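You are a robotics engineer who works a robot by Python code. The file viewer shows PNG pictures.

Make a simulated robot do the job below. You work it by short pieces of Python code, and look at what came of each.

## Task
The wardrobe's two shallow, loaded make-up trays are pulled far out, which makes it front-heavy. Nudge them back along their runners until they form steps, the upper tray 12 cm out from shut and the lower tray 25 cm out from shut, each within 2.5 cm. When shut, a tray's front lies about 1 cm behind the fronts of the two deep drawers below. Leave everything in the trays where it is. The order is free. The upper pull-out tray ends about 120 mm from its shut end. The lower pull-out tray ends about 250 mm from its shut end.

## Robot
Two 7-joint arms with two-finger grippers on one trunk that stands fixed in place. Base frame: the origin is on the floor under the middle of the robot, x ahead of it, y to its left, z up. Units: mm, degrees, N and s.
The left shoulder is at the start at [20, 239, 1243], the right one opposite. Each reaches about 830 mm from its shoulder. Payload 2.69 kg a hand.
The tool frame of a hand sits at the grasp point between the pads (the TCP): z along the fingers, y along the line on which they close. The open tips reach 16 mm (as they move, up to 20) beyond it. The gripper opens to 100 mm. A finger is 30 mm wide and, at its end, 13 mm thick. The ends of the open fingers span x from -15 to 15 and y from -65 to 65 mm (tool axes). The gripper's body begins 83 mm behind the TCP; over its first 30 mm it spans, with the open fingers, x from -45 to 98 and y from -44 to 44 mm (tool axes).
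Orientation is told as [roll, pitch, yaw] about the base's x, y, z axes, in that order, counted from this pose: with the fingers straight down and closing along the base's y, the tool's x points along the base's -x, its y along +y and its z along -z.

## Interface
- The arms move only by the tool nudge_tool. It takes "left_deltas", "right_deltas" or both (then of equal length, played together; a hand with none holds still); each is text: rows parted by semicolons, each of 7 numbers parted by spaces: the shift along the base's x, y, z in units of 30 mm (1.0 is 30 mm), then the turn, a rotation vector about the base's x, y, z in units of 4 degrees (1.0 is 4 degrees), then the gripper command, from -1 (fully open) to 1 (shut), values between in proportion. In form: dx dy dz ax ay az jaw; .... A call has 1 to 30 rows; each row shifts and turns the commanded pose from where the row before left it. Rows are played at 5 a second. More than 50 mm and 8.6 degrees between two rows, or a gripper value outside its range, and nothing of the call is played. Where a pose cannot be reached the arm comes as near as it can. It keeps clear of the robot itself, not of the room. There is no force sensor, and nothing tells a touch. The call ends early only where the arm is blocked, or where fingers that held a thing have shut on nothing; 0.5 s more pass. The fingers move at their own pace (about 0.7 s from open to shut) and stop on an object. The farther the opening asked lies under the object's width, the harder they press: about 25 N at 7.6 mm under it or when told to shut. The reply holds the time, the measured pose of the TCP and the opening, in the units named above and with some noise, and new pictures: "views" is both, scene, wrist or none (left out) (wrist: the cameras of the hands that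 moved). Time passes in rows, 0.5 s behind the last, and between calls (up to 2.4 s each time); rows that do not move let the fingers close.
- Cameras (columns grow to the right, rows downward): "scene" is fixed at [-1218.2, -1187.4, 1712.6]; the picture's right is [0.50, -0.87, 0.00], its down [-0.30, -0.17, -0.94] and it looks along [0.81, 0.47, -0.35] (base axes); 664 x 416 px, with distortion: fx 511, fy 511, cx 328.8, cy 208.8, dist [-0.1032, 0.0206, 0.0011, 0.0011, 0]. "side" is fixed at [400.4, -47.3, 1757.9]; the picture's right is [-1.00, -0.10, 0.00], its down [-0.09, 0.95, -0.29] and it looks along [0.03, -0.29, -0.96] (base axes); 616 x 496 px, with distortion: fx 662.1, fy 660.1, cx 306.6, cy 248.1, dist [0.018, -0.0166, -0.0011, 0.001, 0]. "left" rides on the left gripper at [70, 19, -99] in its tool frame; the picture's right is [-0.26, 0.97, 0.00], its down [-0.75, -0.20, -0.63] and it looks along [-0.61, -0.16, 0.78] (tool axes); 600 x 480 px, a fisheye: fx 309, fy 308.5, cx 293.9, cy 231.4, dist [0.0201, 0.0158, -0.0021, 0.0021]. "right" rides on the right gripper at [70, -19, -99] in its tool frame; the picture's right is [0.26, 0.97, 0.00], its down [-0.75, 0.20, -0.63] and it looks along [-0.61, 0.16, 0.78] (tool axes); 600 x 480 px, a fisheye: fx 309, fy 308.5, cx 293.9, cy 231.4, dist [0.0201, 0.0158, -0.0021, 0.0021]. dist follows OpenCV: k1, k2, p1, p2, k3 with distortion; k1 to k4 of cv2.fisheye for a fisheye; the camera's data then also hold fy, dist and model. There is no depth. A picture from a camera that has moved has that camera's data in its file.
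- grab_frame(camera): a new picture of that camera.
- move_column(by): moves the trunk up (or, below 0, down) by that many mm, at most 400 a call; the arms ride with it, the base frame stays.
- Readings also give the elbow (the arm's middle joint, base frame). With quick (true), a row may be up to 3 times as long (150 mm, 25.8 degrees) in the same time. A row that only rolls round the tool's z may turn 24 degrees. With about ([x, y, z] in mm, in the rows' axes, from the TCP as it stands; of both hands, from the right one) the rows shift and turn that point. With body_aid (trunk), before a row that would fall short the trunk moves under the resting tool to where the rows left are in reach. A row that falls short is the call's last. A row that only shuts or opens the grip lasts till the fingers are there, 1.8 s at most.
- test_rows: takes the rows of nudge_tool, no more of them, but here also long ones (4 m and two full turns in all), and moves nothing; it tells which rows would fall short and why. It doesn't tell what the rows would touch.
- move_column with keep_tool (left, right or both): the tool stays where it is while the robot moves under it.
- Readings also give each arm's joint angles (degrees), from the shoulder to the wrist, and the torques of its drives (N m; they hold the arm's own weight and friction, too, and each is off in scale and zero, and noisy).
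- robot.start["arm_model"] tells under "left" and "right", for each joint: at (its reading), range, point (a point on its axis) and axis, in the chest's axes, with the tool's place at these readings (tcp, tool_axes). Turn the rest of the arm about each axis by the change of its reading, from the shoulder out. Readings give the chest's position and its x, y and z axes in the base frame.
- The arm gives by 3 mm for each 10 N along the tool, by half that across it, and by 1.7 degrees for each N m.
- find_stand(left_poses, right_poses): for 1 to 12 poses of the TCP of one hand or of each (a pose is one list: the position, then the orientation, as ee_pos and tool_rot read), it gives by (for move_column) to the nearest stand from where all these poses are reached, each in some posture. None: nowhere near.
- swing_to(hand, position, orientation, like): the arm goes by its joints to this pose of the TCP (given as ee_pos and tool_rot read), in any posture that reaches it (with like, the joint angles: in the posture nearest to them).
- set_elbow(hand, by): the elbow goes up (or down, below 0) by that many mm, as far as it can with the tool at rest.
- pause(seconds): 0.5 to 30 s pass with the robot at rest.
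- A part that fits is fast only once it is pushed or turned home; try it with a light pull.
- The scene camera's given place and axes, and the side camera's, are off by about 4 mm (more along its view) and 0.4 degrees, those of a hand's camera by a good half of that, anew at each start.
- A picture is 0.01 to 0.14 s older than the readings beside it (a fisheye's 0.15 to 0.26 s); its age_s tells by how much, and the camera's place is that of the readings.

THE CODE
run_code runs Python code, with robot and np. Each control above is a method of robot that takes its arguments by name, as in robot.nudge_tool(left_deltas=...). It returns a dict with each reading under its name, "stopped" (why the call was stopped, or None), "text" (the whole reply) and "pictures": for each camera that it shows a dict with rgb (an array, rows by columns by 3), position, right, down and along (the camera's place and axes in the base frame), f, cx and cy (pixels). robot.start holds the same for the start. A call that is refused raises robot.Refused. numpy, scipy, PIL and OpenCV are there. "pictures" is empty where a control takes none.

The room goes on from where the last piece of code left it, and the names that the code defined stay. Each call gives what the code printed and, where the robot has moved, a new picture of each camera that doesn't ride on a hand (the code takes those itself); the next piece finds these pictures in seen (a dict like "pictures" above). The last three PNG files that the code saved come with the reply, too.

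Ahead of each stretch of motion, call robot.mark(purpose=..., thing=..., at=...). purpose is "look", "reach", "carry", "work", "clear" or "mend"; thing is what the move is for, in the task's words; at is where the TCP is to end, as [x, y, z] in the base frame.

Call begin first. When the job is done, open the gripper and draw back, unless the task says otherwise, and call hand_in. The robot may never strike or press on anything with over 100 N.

Request:
begin()

```text
The code runs in /workdir/runs/start0.
t: 0.0
left_ee_pos: [430.7, -19.7, 1149.5]
left_tool_rot: [0.1, 0.0, 0.0]
left_grip_width: 100.0
left_joint angles: [118.6, 8.7, 75.7, 89.7, 117.7, 81.6, -104.6]
left_joint torques: [14.22, 2.31, 7.21, -3.77, 0.15, -0.03, 0.04]
left_elbow: [310.0, 259.4, 1392.3]
right_ee_pos: [327.0, -371.8, 1176.1]
right_tool_rot: [0.2, 1.0, 0.0]
right_grip_width: 100.1
right_joint angles: [171.9, 0.6, -26.5, 123.1, 4.2, -49.6, -29.0]
right_joint torques: [10.97, -2.48, -0.27, -3.73, 0.09, 0.02, -0.05]
right_elbow: [92.5, -251.5, 1554.8]
trunk travel left (down, up): [-469.0, 221.0]
chest position: [21.6, -0.8, 1241.4]
chest axes: [[0.9999, -0.0002, -0.0173], [0.0002, 1.0, 0.0], [0.0173, 0.0, 0.9999]]
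at 0 s; pictures: scene, side
```

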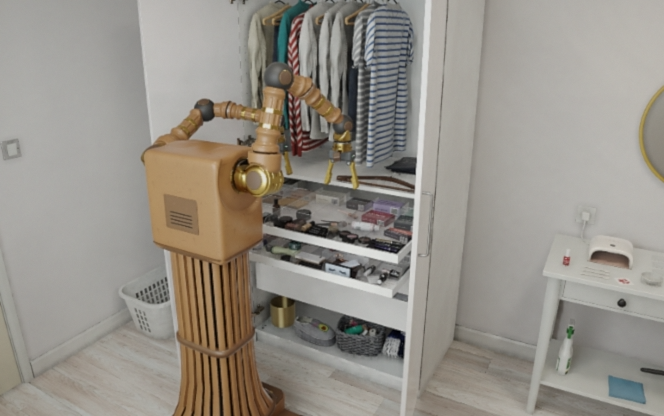

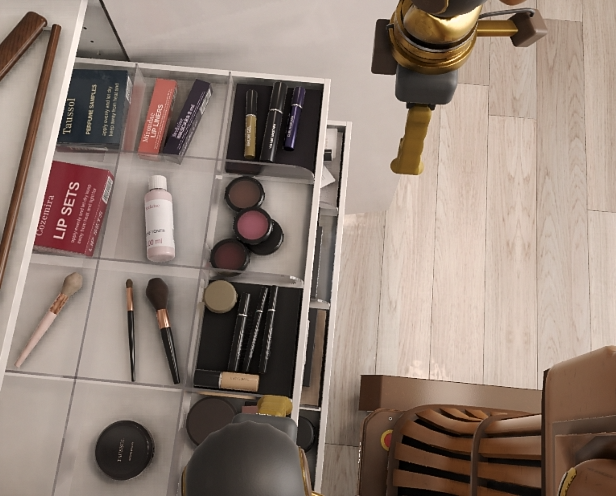

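```python
from PIL import Image
import cv2
print(robot.start.keys())
print(robot.start['arm_model'])
P={}
for c in ['scene','side','left','right']:
    r=robot.grab_frame(camera=c)
    p=r['pictures'][c]; P[c]=p
    print(c,{k:v for k,v in p.items() if k!='rgb'})
def save(p,name,s=2,box=None):
    im=Image.fromarray(p['rgb'] if isinstance(p,dict) else p)
    if box: im=im.crop(box)
    im.resize((int(im.width*s),int(im.height*s)),Image.BICUBIC).save(name)
save(P['scene'],'scene.png',2)
save(P['left'],'left.png',2)
save(P['right'],'right.png',2)
```

```text
dict_keys(['stopped', 'text', 't', 'left_ee_pos', 'left_tool_rot', 'left_grip_width', 'left_joint angles', 'left_joint torques', 'left_elbow', 'right_ee_pos', 'right_tool_rot', 'right_grip_width', 'right_joint angles', 'right_joint torques', 'right_elbow', 'trunk travel left (down, up)', 'chest position', 'chest axes', 'pictures', 'arm_model'])
{'left': {'at': [118.62, 8.73, 75.72, 89.72, 117.69, 81.57, -104.59], 'range': [[-66.0, 170.0], [-23.0, 147.0], [-147.0, 147.0], [2.0, 144.0], [-164.0, 164.0], [-115.0, 115.0], [-172.0, 172.0]], 'point': [[-1.5, 169.8, 0.4], [-1.5, 238.8, 0.4], [81.7, 253.5, 47.7], [283.0, 259.4, 153.7], [332.5, 172.9, 154.9], [383.9, -20.8, 126.6], [385.8, -20.7, 71.7]], 'axis': [[0.0, -1.0, 0.0], [-0.4941, 0.0, 0.8694], [-0.8593, -0.1517, -0.4884], [0.4463, 0.2438, -0.861], [-0.2539, 0.9571, 0.1394], [0.9672, 0.2518, 0.033], [-0.0337, -0.0014, 0.9994]], 'slides': [False, False, False, False, False, False, False], 'tcp': [390.8, -20.5, -78.2], 'tool_axes': [[-0.9994, 0.0001, -0.0337], [0.0, 1.0, 0.0014], [0.0337, 0.0014, -0.9994]]}, 'right': {'at': [171.91, 0.57, -26.45, 123.14, 4.19, -49.65, -28.96], 'range': [[-66.0, 170.0], [-23.0, 147.0], [-147.0, 147.0], [2.0, 144.0], [-164.0, 164.0], [-115.0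, 115.0], [-172.0, 172.0]], 'point': [[-1.5, -169.8, 0.4], [-1.5, -238.8, 0.4], [10.5, -239.7, 96.4], [64.7, -255.1, 316.9], [146.4, -297.6, 278.8], [283.2, -372.0, 149.5], [284.0, -371.8, 94.5]], 'axis': [[0.0, -1.0, 0.0], [0.9923, 0.0, -0.1236], [0.1236, -0.0099, 0.9923], [0.4432, 0.8952, -0.0463], [0.6759, -0.3676, -0.6388], [-0.485, -0.8744, -0.0099], [0.0147, 0.0032, -0.9999]], 'slides': [False, False, False, False, False, False, False], 'tcp': [286.2, -371.3, -55.4], 'tool_axes': [[-0.9999, 0.001, -0.0147], [0.001, 1.0, 0.0032], [0.0147, 0.0032, -0.9999]]}}
scene {'position': array([-1218.2, -1187.4,  1712.6]), 'right': array([ 0.497 , -0.8677,  0.    ]), 'down': array([-0.303 , -0.1735, -0.9371]), 'along': array([ 0.8131,  0.4657, -0.3492]), 'f': 511.0, 'cx': 328.8, 'cy': 208.8, 'fy': 511.0, 'dist': array([-0.1032,  0.0206,  0.0011,  0.0011,  0.    ]), 'model': 'radial', 'age_s': 0.106}
side {'position': array([ 400.4,  -47.3, 1757.9]), 'right': array([-0.9952, -0.0975,  0.    ]), 'down': array([-0.0934,  0.9528, -0.2887]), 'along': array([ 0.0282, -0.2874, -0.9574]), 'f': 662.1, 'cx': 306.6, 'cy': 248.1, 'fy': 660.1, 'dist': array([ 0.018 , -0.0166, -0.0011,  0.001 ,  0.    ]), 'model': 'radial', 'age_s': 0.094}
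left {'position': array([ 359.9,   -1.4, 1249.7]), 'right': array([0.2575, 0.9662, 0.0024]), 'down': array([ 0.7509, -0.2018,  0.6288]), 'along': array([ 0.6081, -0.1602, -0.7776]), 'f': 309.0, 'cx': 293.9, 'cy': 231.4, 'fy': 308.5, 'dist': array([ 0.0201,  0.0158, -0.0021,  0.0021]), 'model': 'fisheye', 'age_s': 0.24}
right {'position': array([ 258.4, -391.3, 1275.4]), 'right': array([-0.2567,  0.9665,  0.0088]), 'down': array([0.7639, 0.1972, 0.6145]), 'along': array([ 0.5922,  0.1644, -0.7889]), 'f': 309.0, 'cx': 293.9, 'cy': 231.4, 'fy': 308.5, 'dist': array([ 0.0201,  0.0158, -0.0021,  0.0021]), 'model': 'fisheye', 'age_s': 0.227}
at 0 s; pictures: scene.png, left.png, right.png
```

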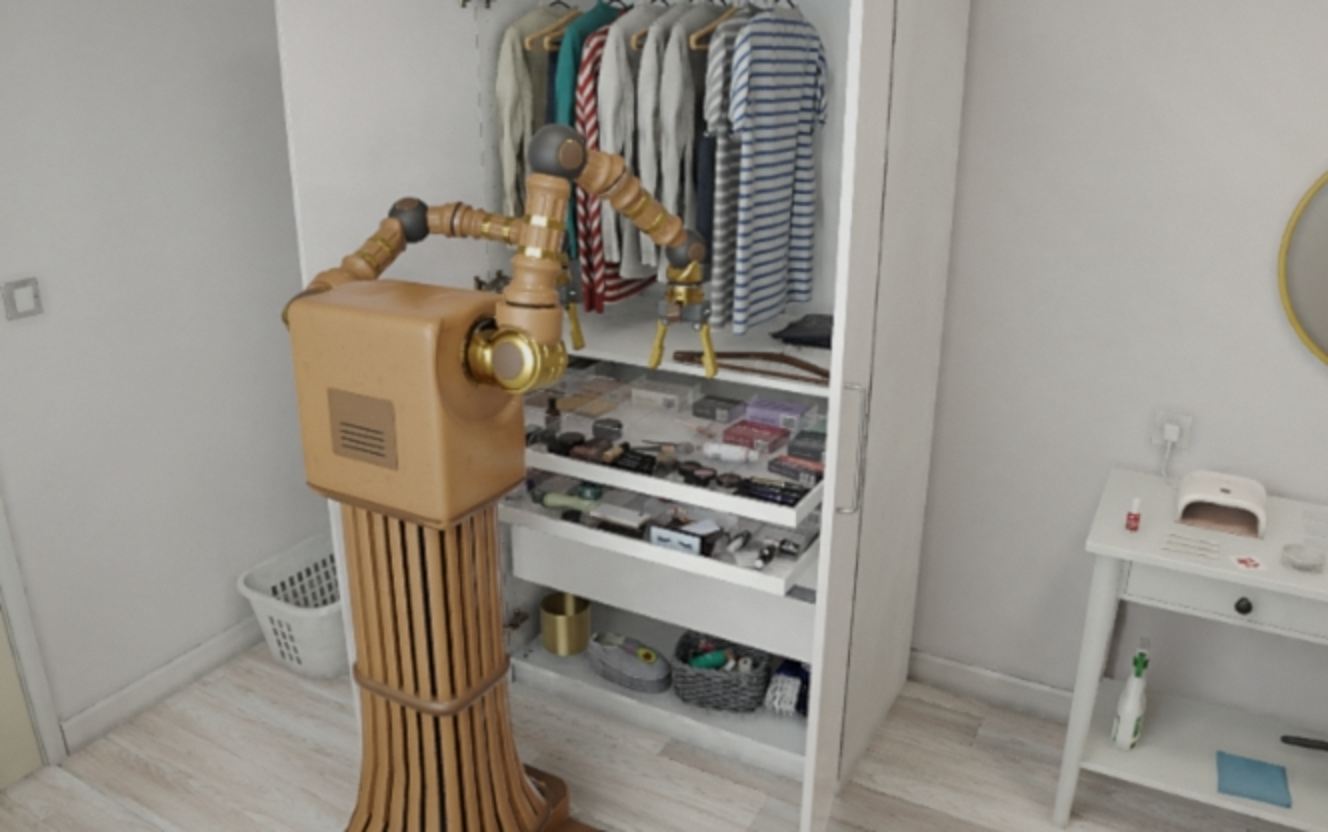

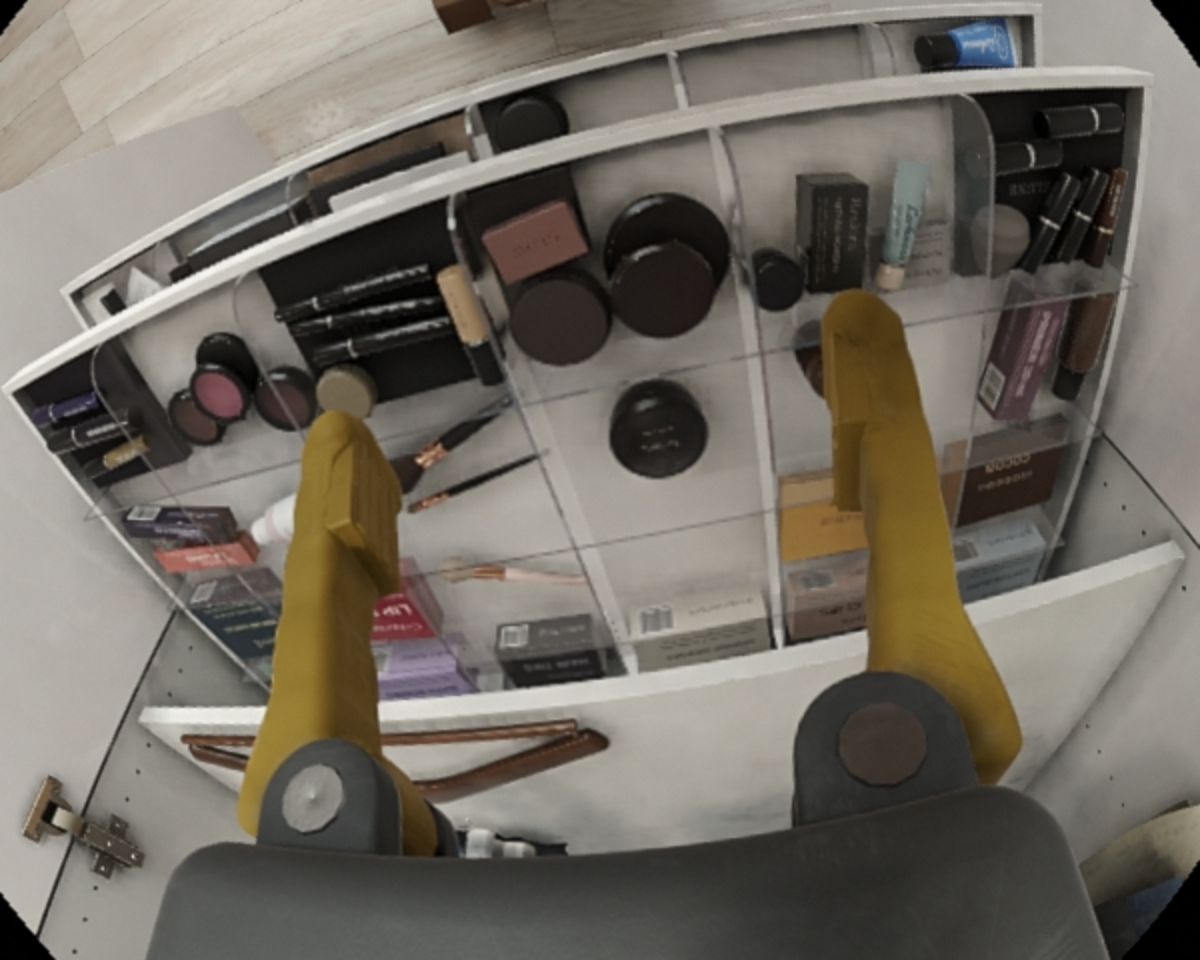

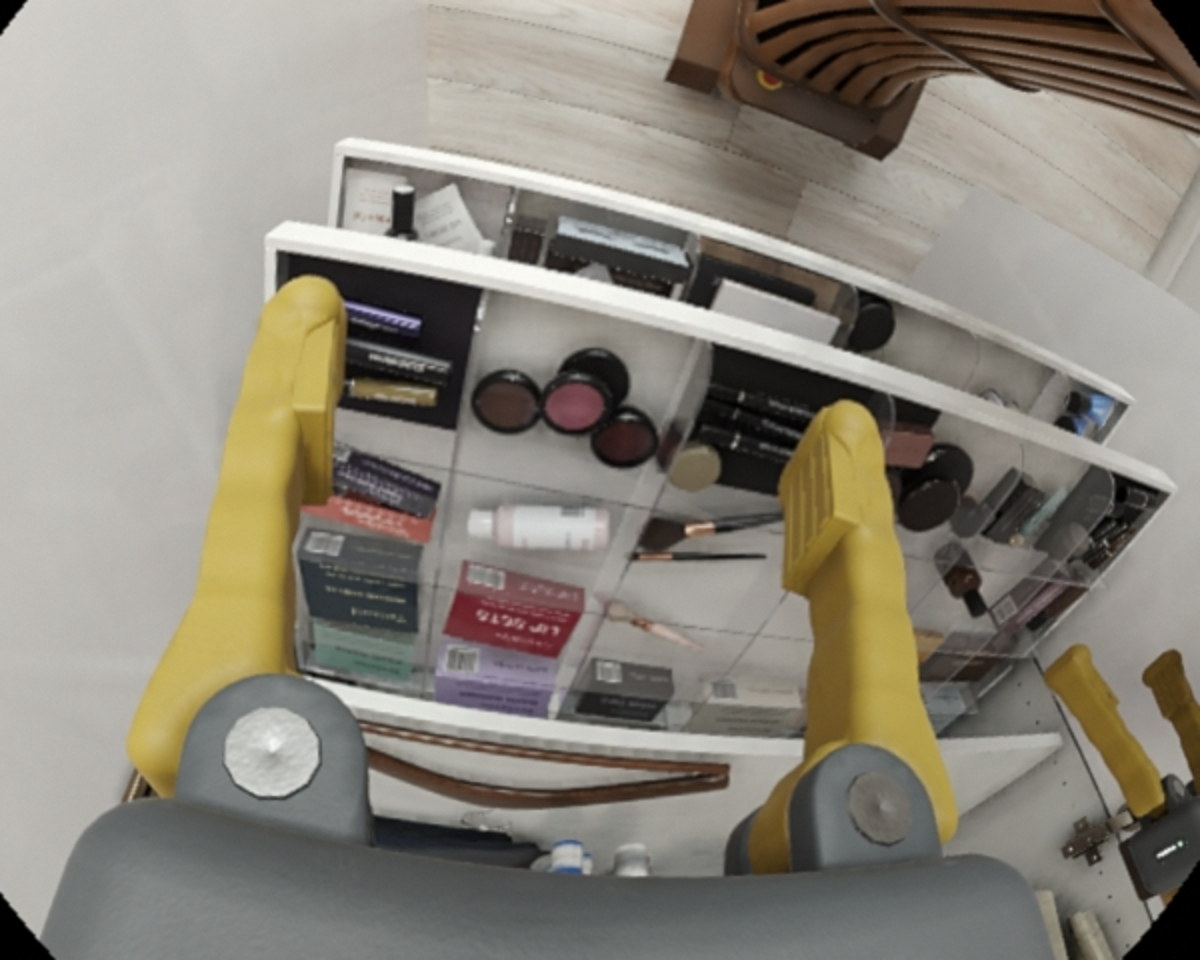

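```python
save(P['side'],'side.png',2)
save(P['scene'],'scene_z.png',6,(230,150,450,400))
```

```text
at 0 s; pictures: side.png, scene_z.png
```

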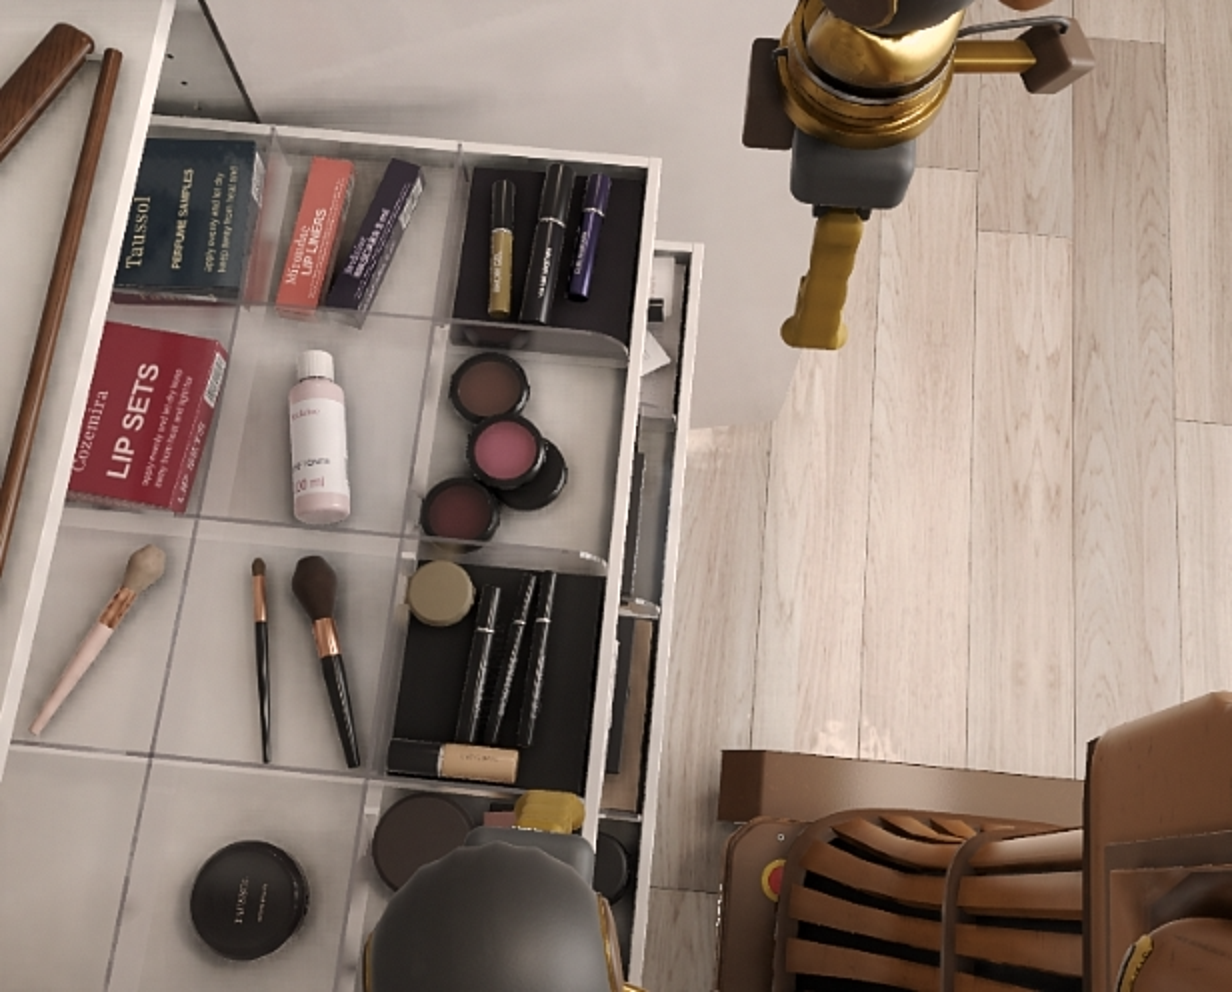

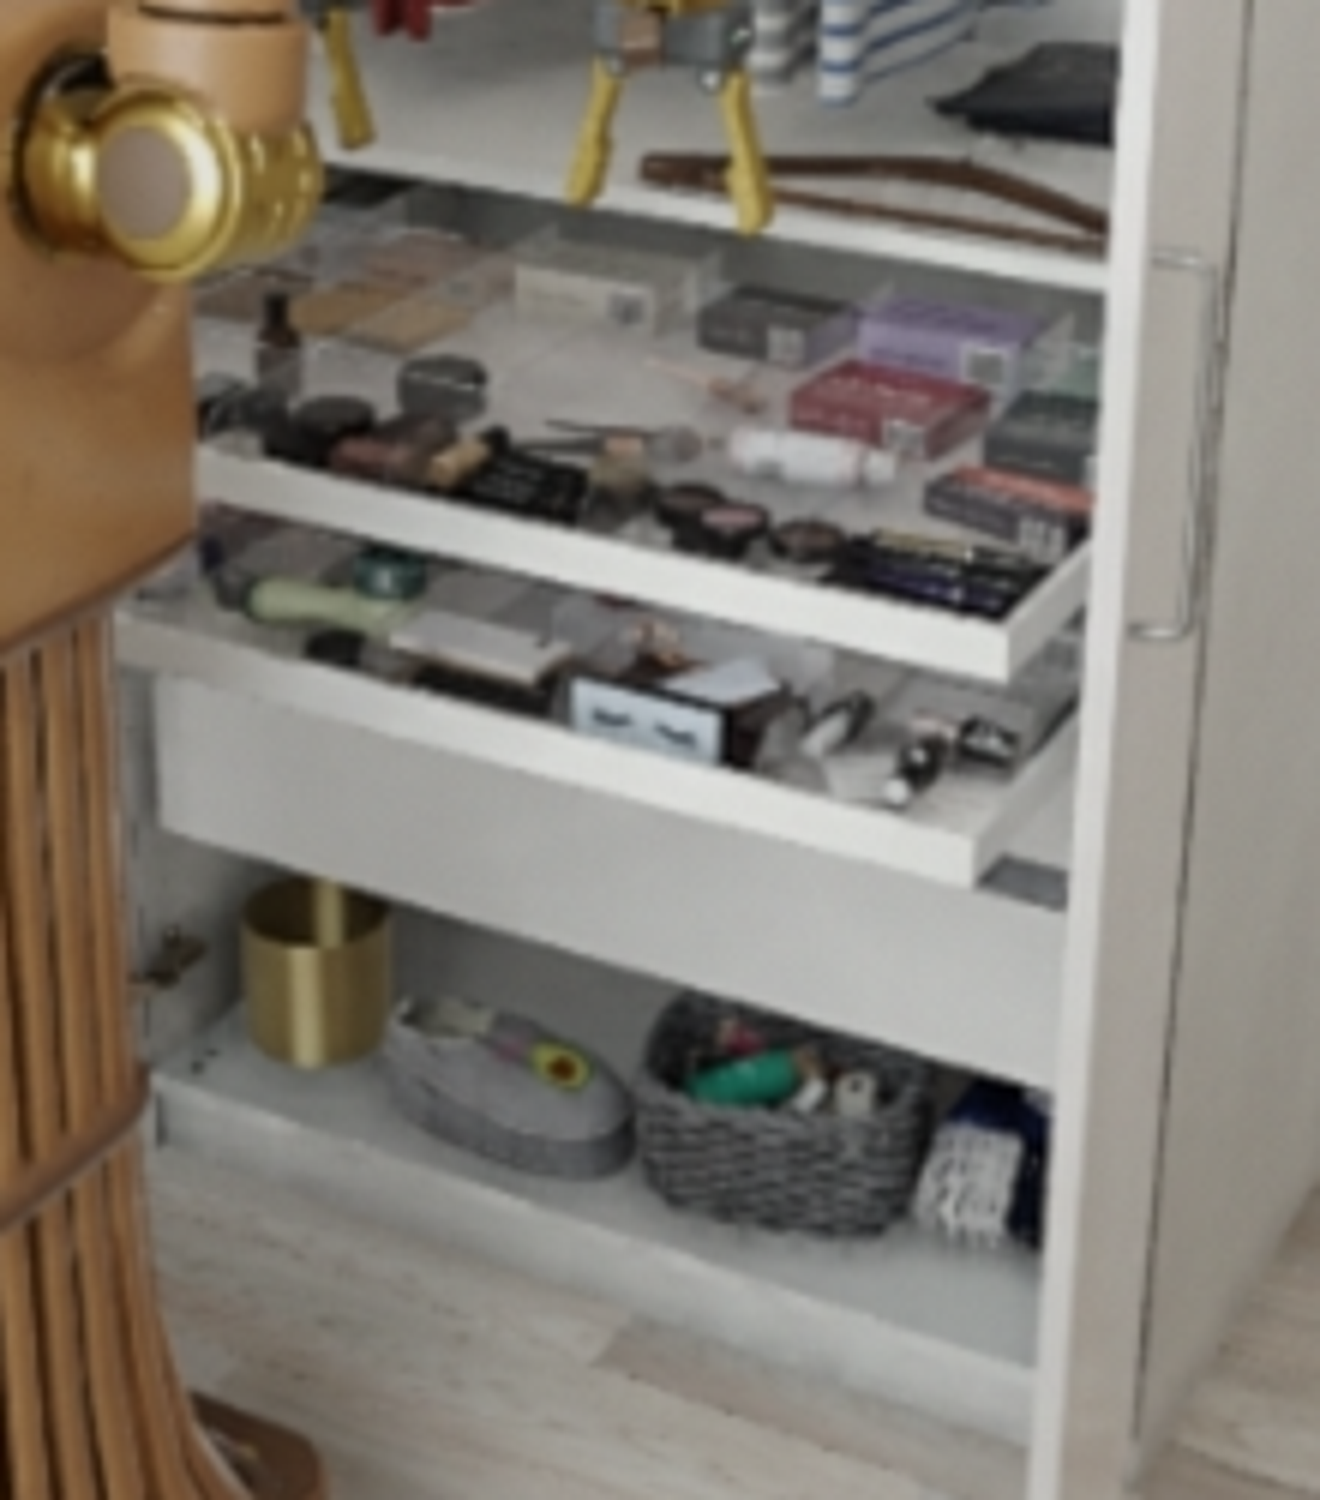

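```python
def K(p): return np.array([[p['f'],0,p['cx']],[0,p.get('fy',p['f']),p['cy']],[0,0,1.]])
def Rm(p): return np.array([p['right'],p['down'],p['along']],float)
def ray(p,uv):
    pts=np.array([[uv]],float)
    if p['model']=='fisheye': n=cv2.fisheye.undistortPoints(pts,K(p),np.array(p['dist'],float).reshape(4,1))[0,0]
    else: n=cv2.undistortPoints(pts,K(p),np.array(p['dist'],float))[0,0]
    d=Rm(p).T@np.array([n[0],n[1],1.]); return np.array(p['position'],float),d/np.linalg.norm(d)
def proj(p,X):
    X=np.atleast_2d(np.array(X,float)); c=(X-p['position'])@Rm(p).T
    if p['model']=='fisheye':
        r=np.hypot(c[:,0],c[:,1]); th=np.arctan2(r,c[:,2]); k=p['dist']
        td=th*(1+k[0]*th**2+k[1]*th**4+k[2]*th**6+k[3]*th**8)
        return np.c_[p['f']*td*c[:,0]/r+p['cx'],p['fy']*td*c[:,1]/r+p['cy']]
    return cv2.projectPoints(c.reshape(-1,1,3),np.zeros(3),np.zeros(3),K(p),np.array(p['dist'],float))[0][:,0]
def tri(obs):
    A=np.zeros((3,3));b=np.zeros(3)
    X=None
    for it in range(3):
        A=np.zeros((3,3));b=np.zeros(3)
        for p,uv in obs:
            o,d=ray(p,uv);M=np.eye(3)-np.outer(d,d)
            w=1 if X is None else 1/(np.linalg.norm(X-o)*0.005+3)**2
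            A+=w*M;b+=w*M@o
        X=np.linalg.solve(A,b)
    return X.round(1),[(proj(p,X)[0]-uv).round(1).tolist() for p,uv in obs]
def onplane(p,uv,ax,val):
    o,d=ray(p,uv);return o+d*(val-o[ax])/d[ax]
h=lambda u,v:((u+.5)/2-.5,(v+.5)/2-.5)
z6=lambda u,v:(230+(u+.5)/6-.5,150+(v+.5)/6-.5)
print('upper R',tri([(P['side'],h(661,158)),(P['right'],h(285,222)),(P['left'],h(3,386)),(P['scene'],z6(1008,625))]))
print('lower R',tri([(P['side'],h(704,243)),(P['right'],h(347,139)),(P['left'],h(61,289)),(P['scene'],z6(975,838))]))
print('upper R top',tri([(P['side'],h(661,158)),(P['right'],h(265,237)),(P['left'],h(3,386)),(P['scene'],z6(1008,625))]))
print('lower R top',tri([(P['side'],h(704,243)),(P['right'],h(335,147)),(P['left'],h(61,289)),(P['scene'],z6(975,838))]))
print('upper L',tri([(P['right'],h(1176,487)),(P['left'],h(1153,76))]))
print('lower L',tri([(P['right'],h(1135,401)),(P['left'],h(1041,5))]))
print('shelf L',tri([(P['right'],h(1062,741)),(P['left'],h(1184,555))]))
save(P['right'],'a.png',8,(110,50,230,150))
save(P['right'],'b.png',8,(480,170,600,280))
save(P['left'],'c.png',8,(480,0,600,100))
```

```text
upper R (array([ 408.4, -562. ,  891.4]), [[5.0, 6.3], [-2.7, 5.2], [-0.7, -3.2], [2.5, 0.2]])
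lower R (array([ 370.2, -564.5,  764.9]), [[3.4, 4.5], [-1.4, 2.7], [-0.4, -2.0], [3.0, -0.9]])
upper R top (array([ 413.4, -569.1,  892.3]), [[2.1, 1.4], [2.3, 0.6], [-1.2, 0.3], [4.8, -0.1]])
lower R top (array([ 373.7, -569.7,  764.1]), [[1.6, 1.8], [1.6, 0.2], [-0.6, 0.1], [4.6, -0.8]])
upper L (array([418. , 389. , 876.2]), [[-0.9, 0.7], [0.3, -1.1]])
lower L (array([374.7, 380.6, 753.2]), [[-0.8, 0.6], [0.2, -1.0]])
shelf L (array([ 744.4,  385.6, 1026.3]), [[-0.2, 1.8], [-0.4, -1.8]])
at 0 s; pictures: a.png, b.png, c.png
```

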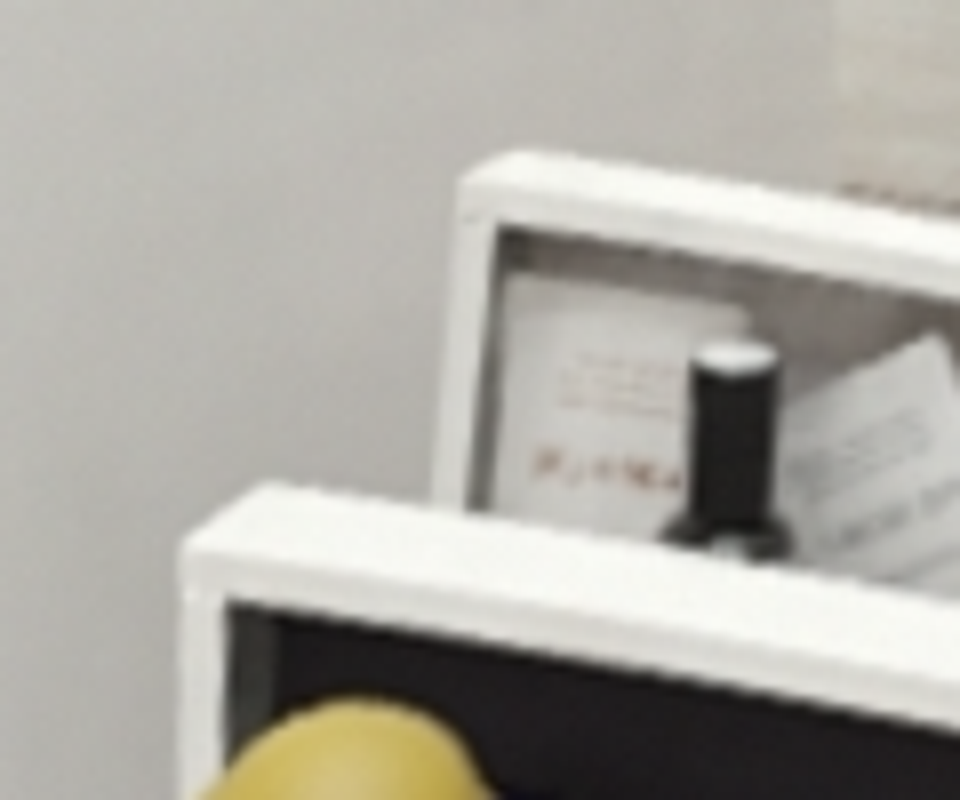

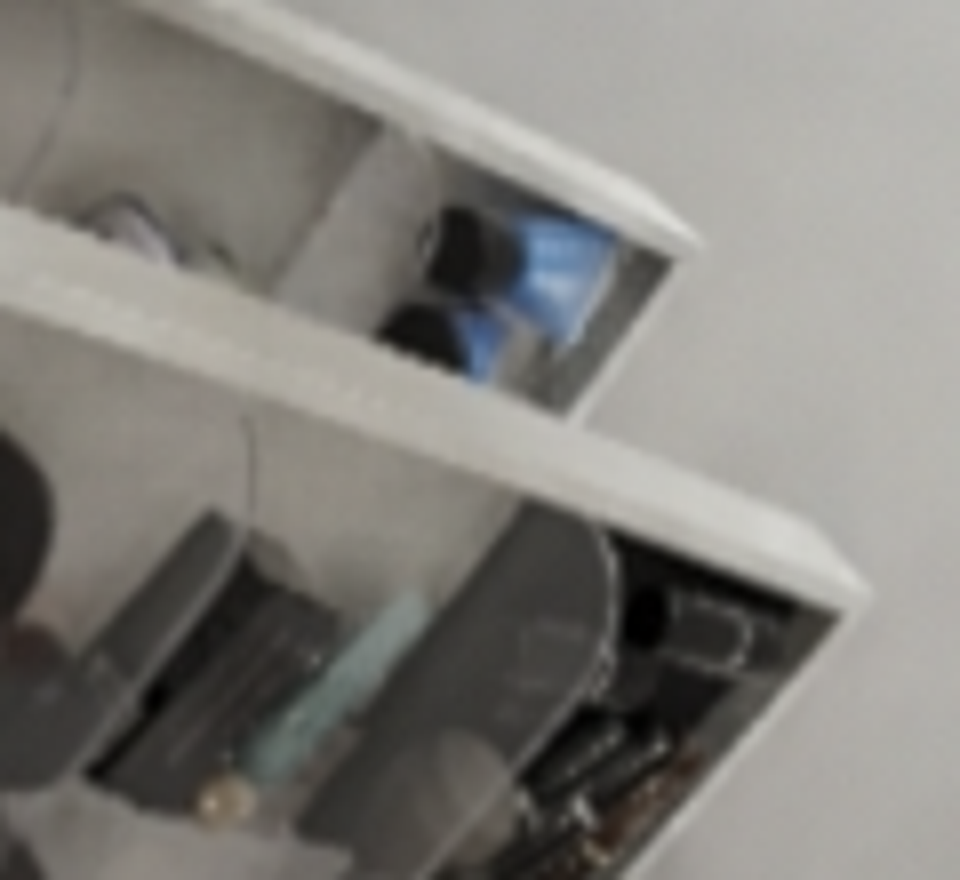

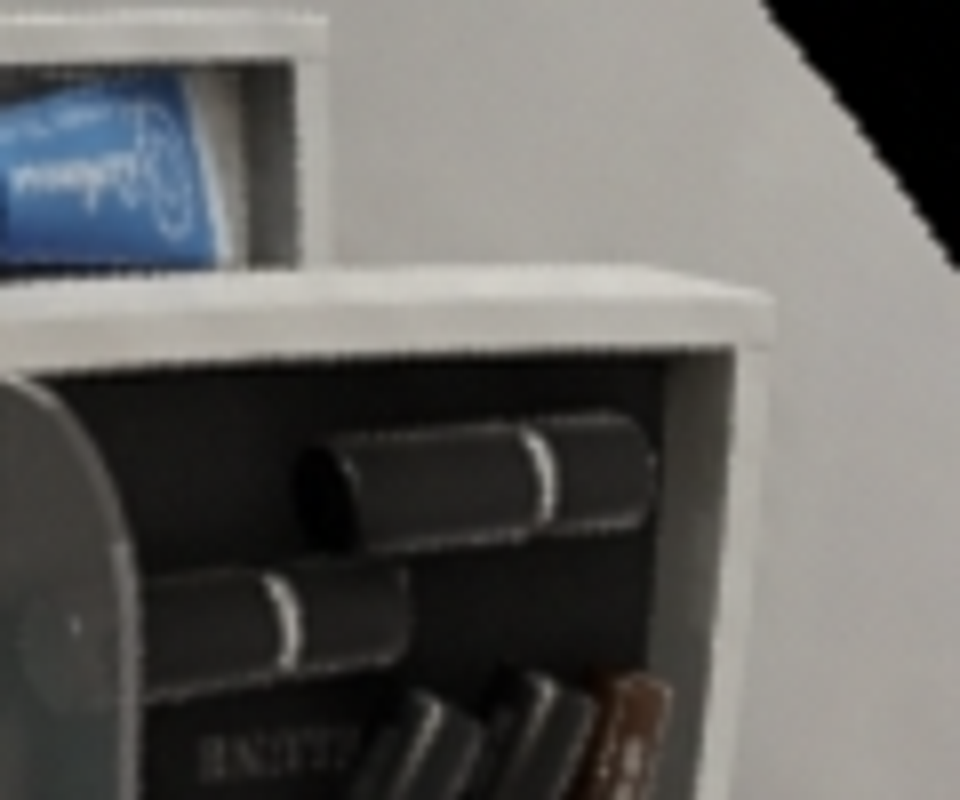

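```python
# average several frames to cut grain
def avg(c,n=8):
    ps=[robot.grab_frame(camera=c)['pictures'][c] for _ in range(n)]
    q=dict(ps[0]); q['rgb']=np.mean([p['rgb'].astype(float) for p in ps],0).round().astype(np.uint8)
    for k in ['position','right','down','along']: q[k]=np.mean([p[k] for p in ps],0)
    return q
P0={c:avg(c) for c in ['scene','side','left','right']}
def enh(p,name,s,box,lo=None,hi=None):
    a=p['rgb'][box[1]:box[3],box[0]:box[2]].astype(float)
    lo=np.percentile(a,1) if lo is None else lo; hi=np.percentile(a,99.5) if hi is None else hi
    a=np.clip((a-lo)/(hi-lo),0,1)*255
    save(a.astype(np.uint8),name,s)
enh(P0['scene'],'a.png',10,(230,230,330,360),60,210)
enh(P0['scene'],'b.png',8,(340,220,460,416),60,230)
enh(P0['left'],'c.png',5,(0,120,180,400))
```

```text
at 0 s; pictures: a.png, b.png, c.png
```

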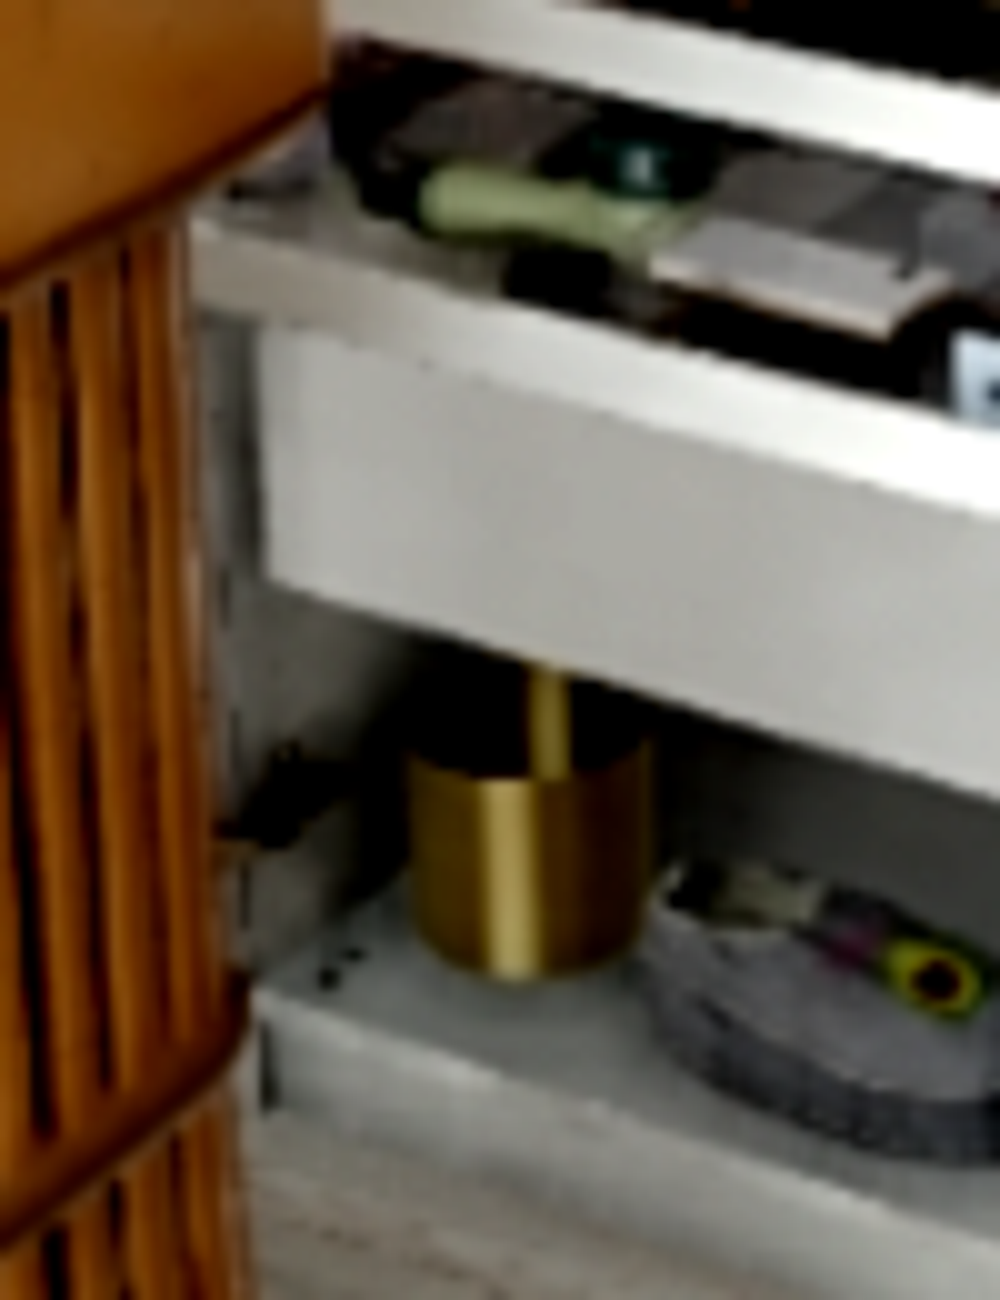

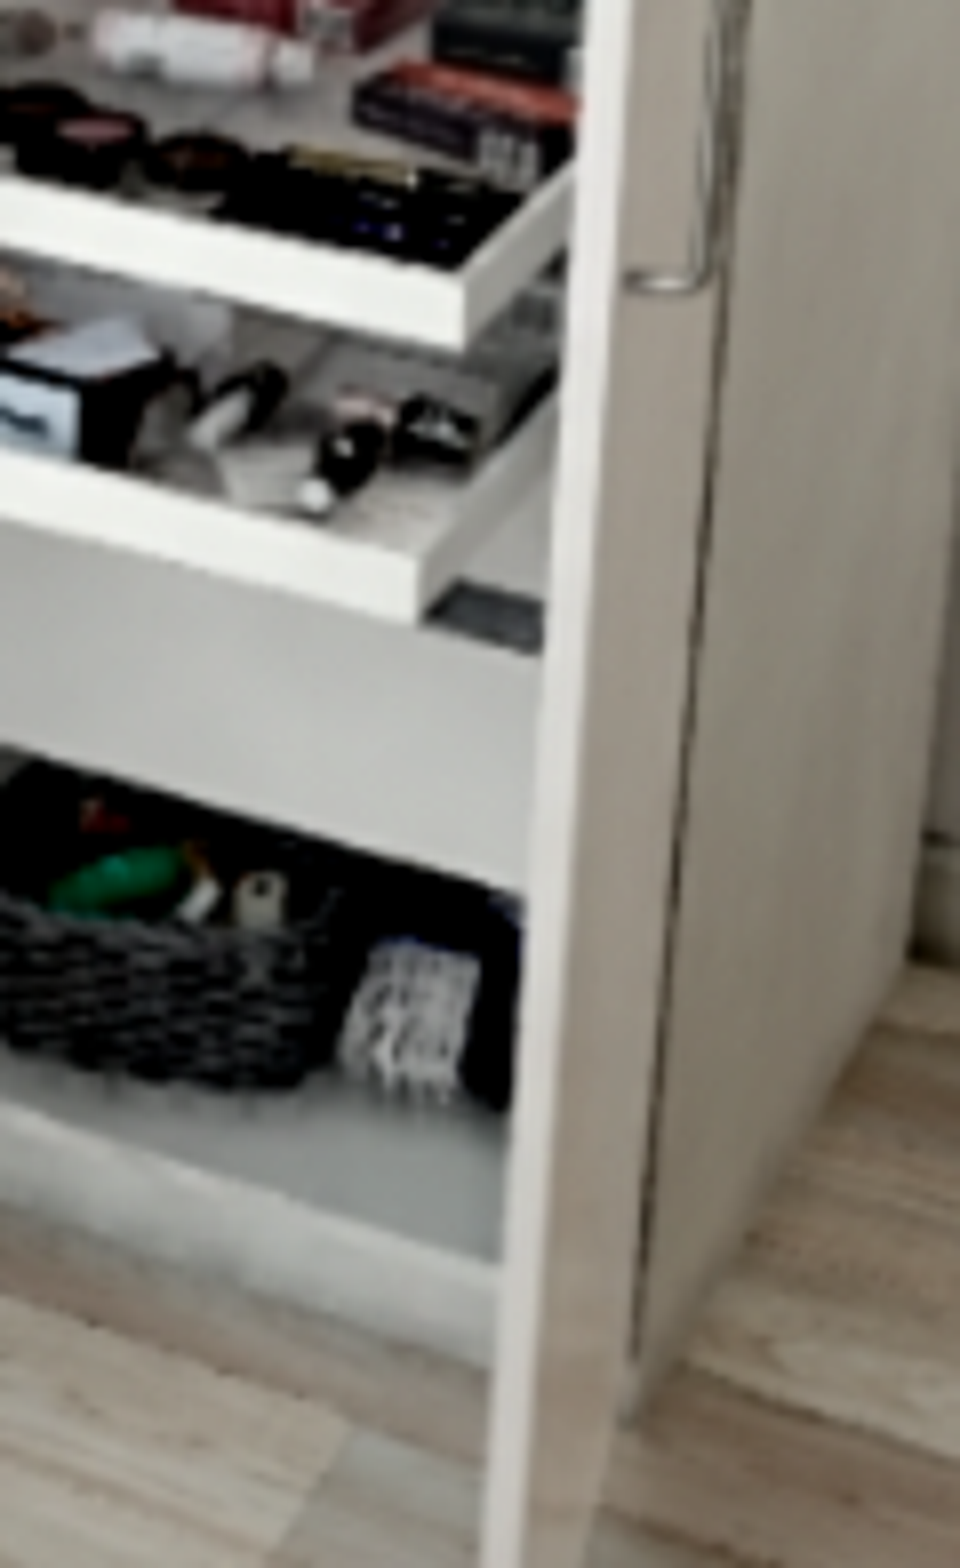

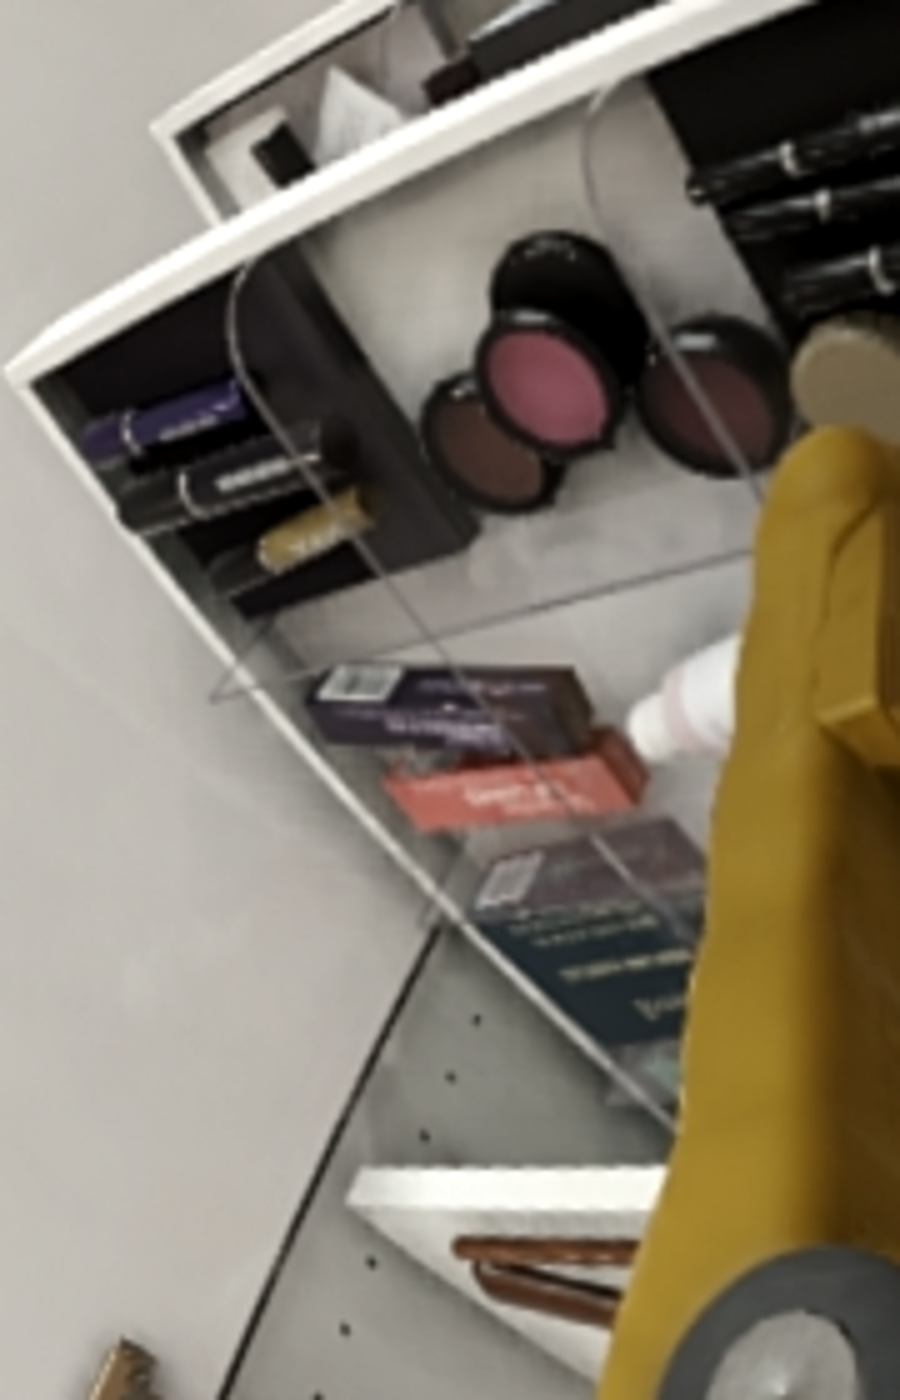

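```python
enh(P0['side'],'a.png',8,(280,55,380,155))
enh(P0['left'],'b.png',8,(490,190,600,330))
enh(P0['right'],'c.png',8,(460,300,600,450))
```

```text
at 0 s; pictures: a.png, b.png, c.png
```

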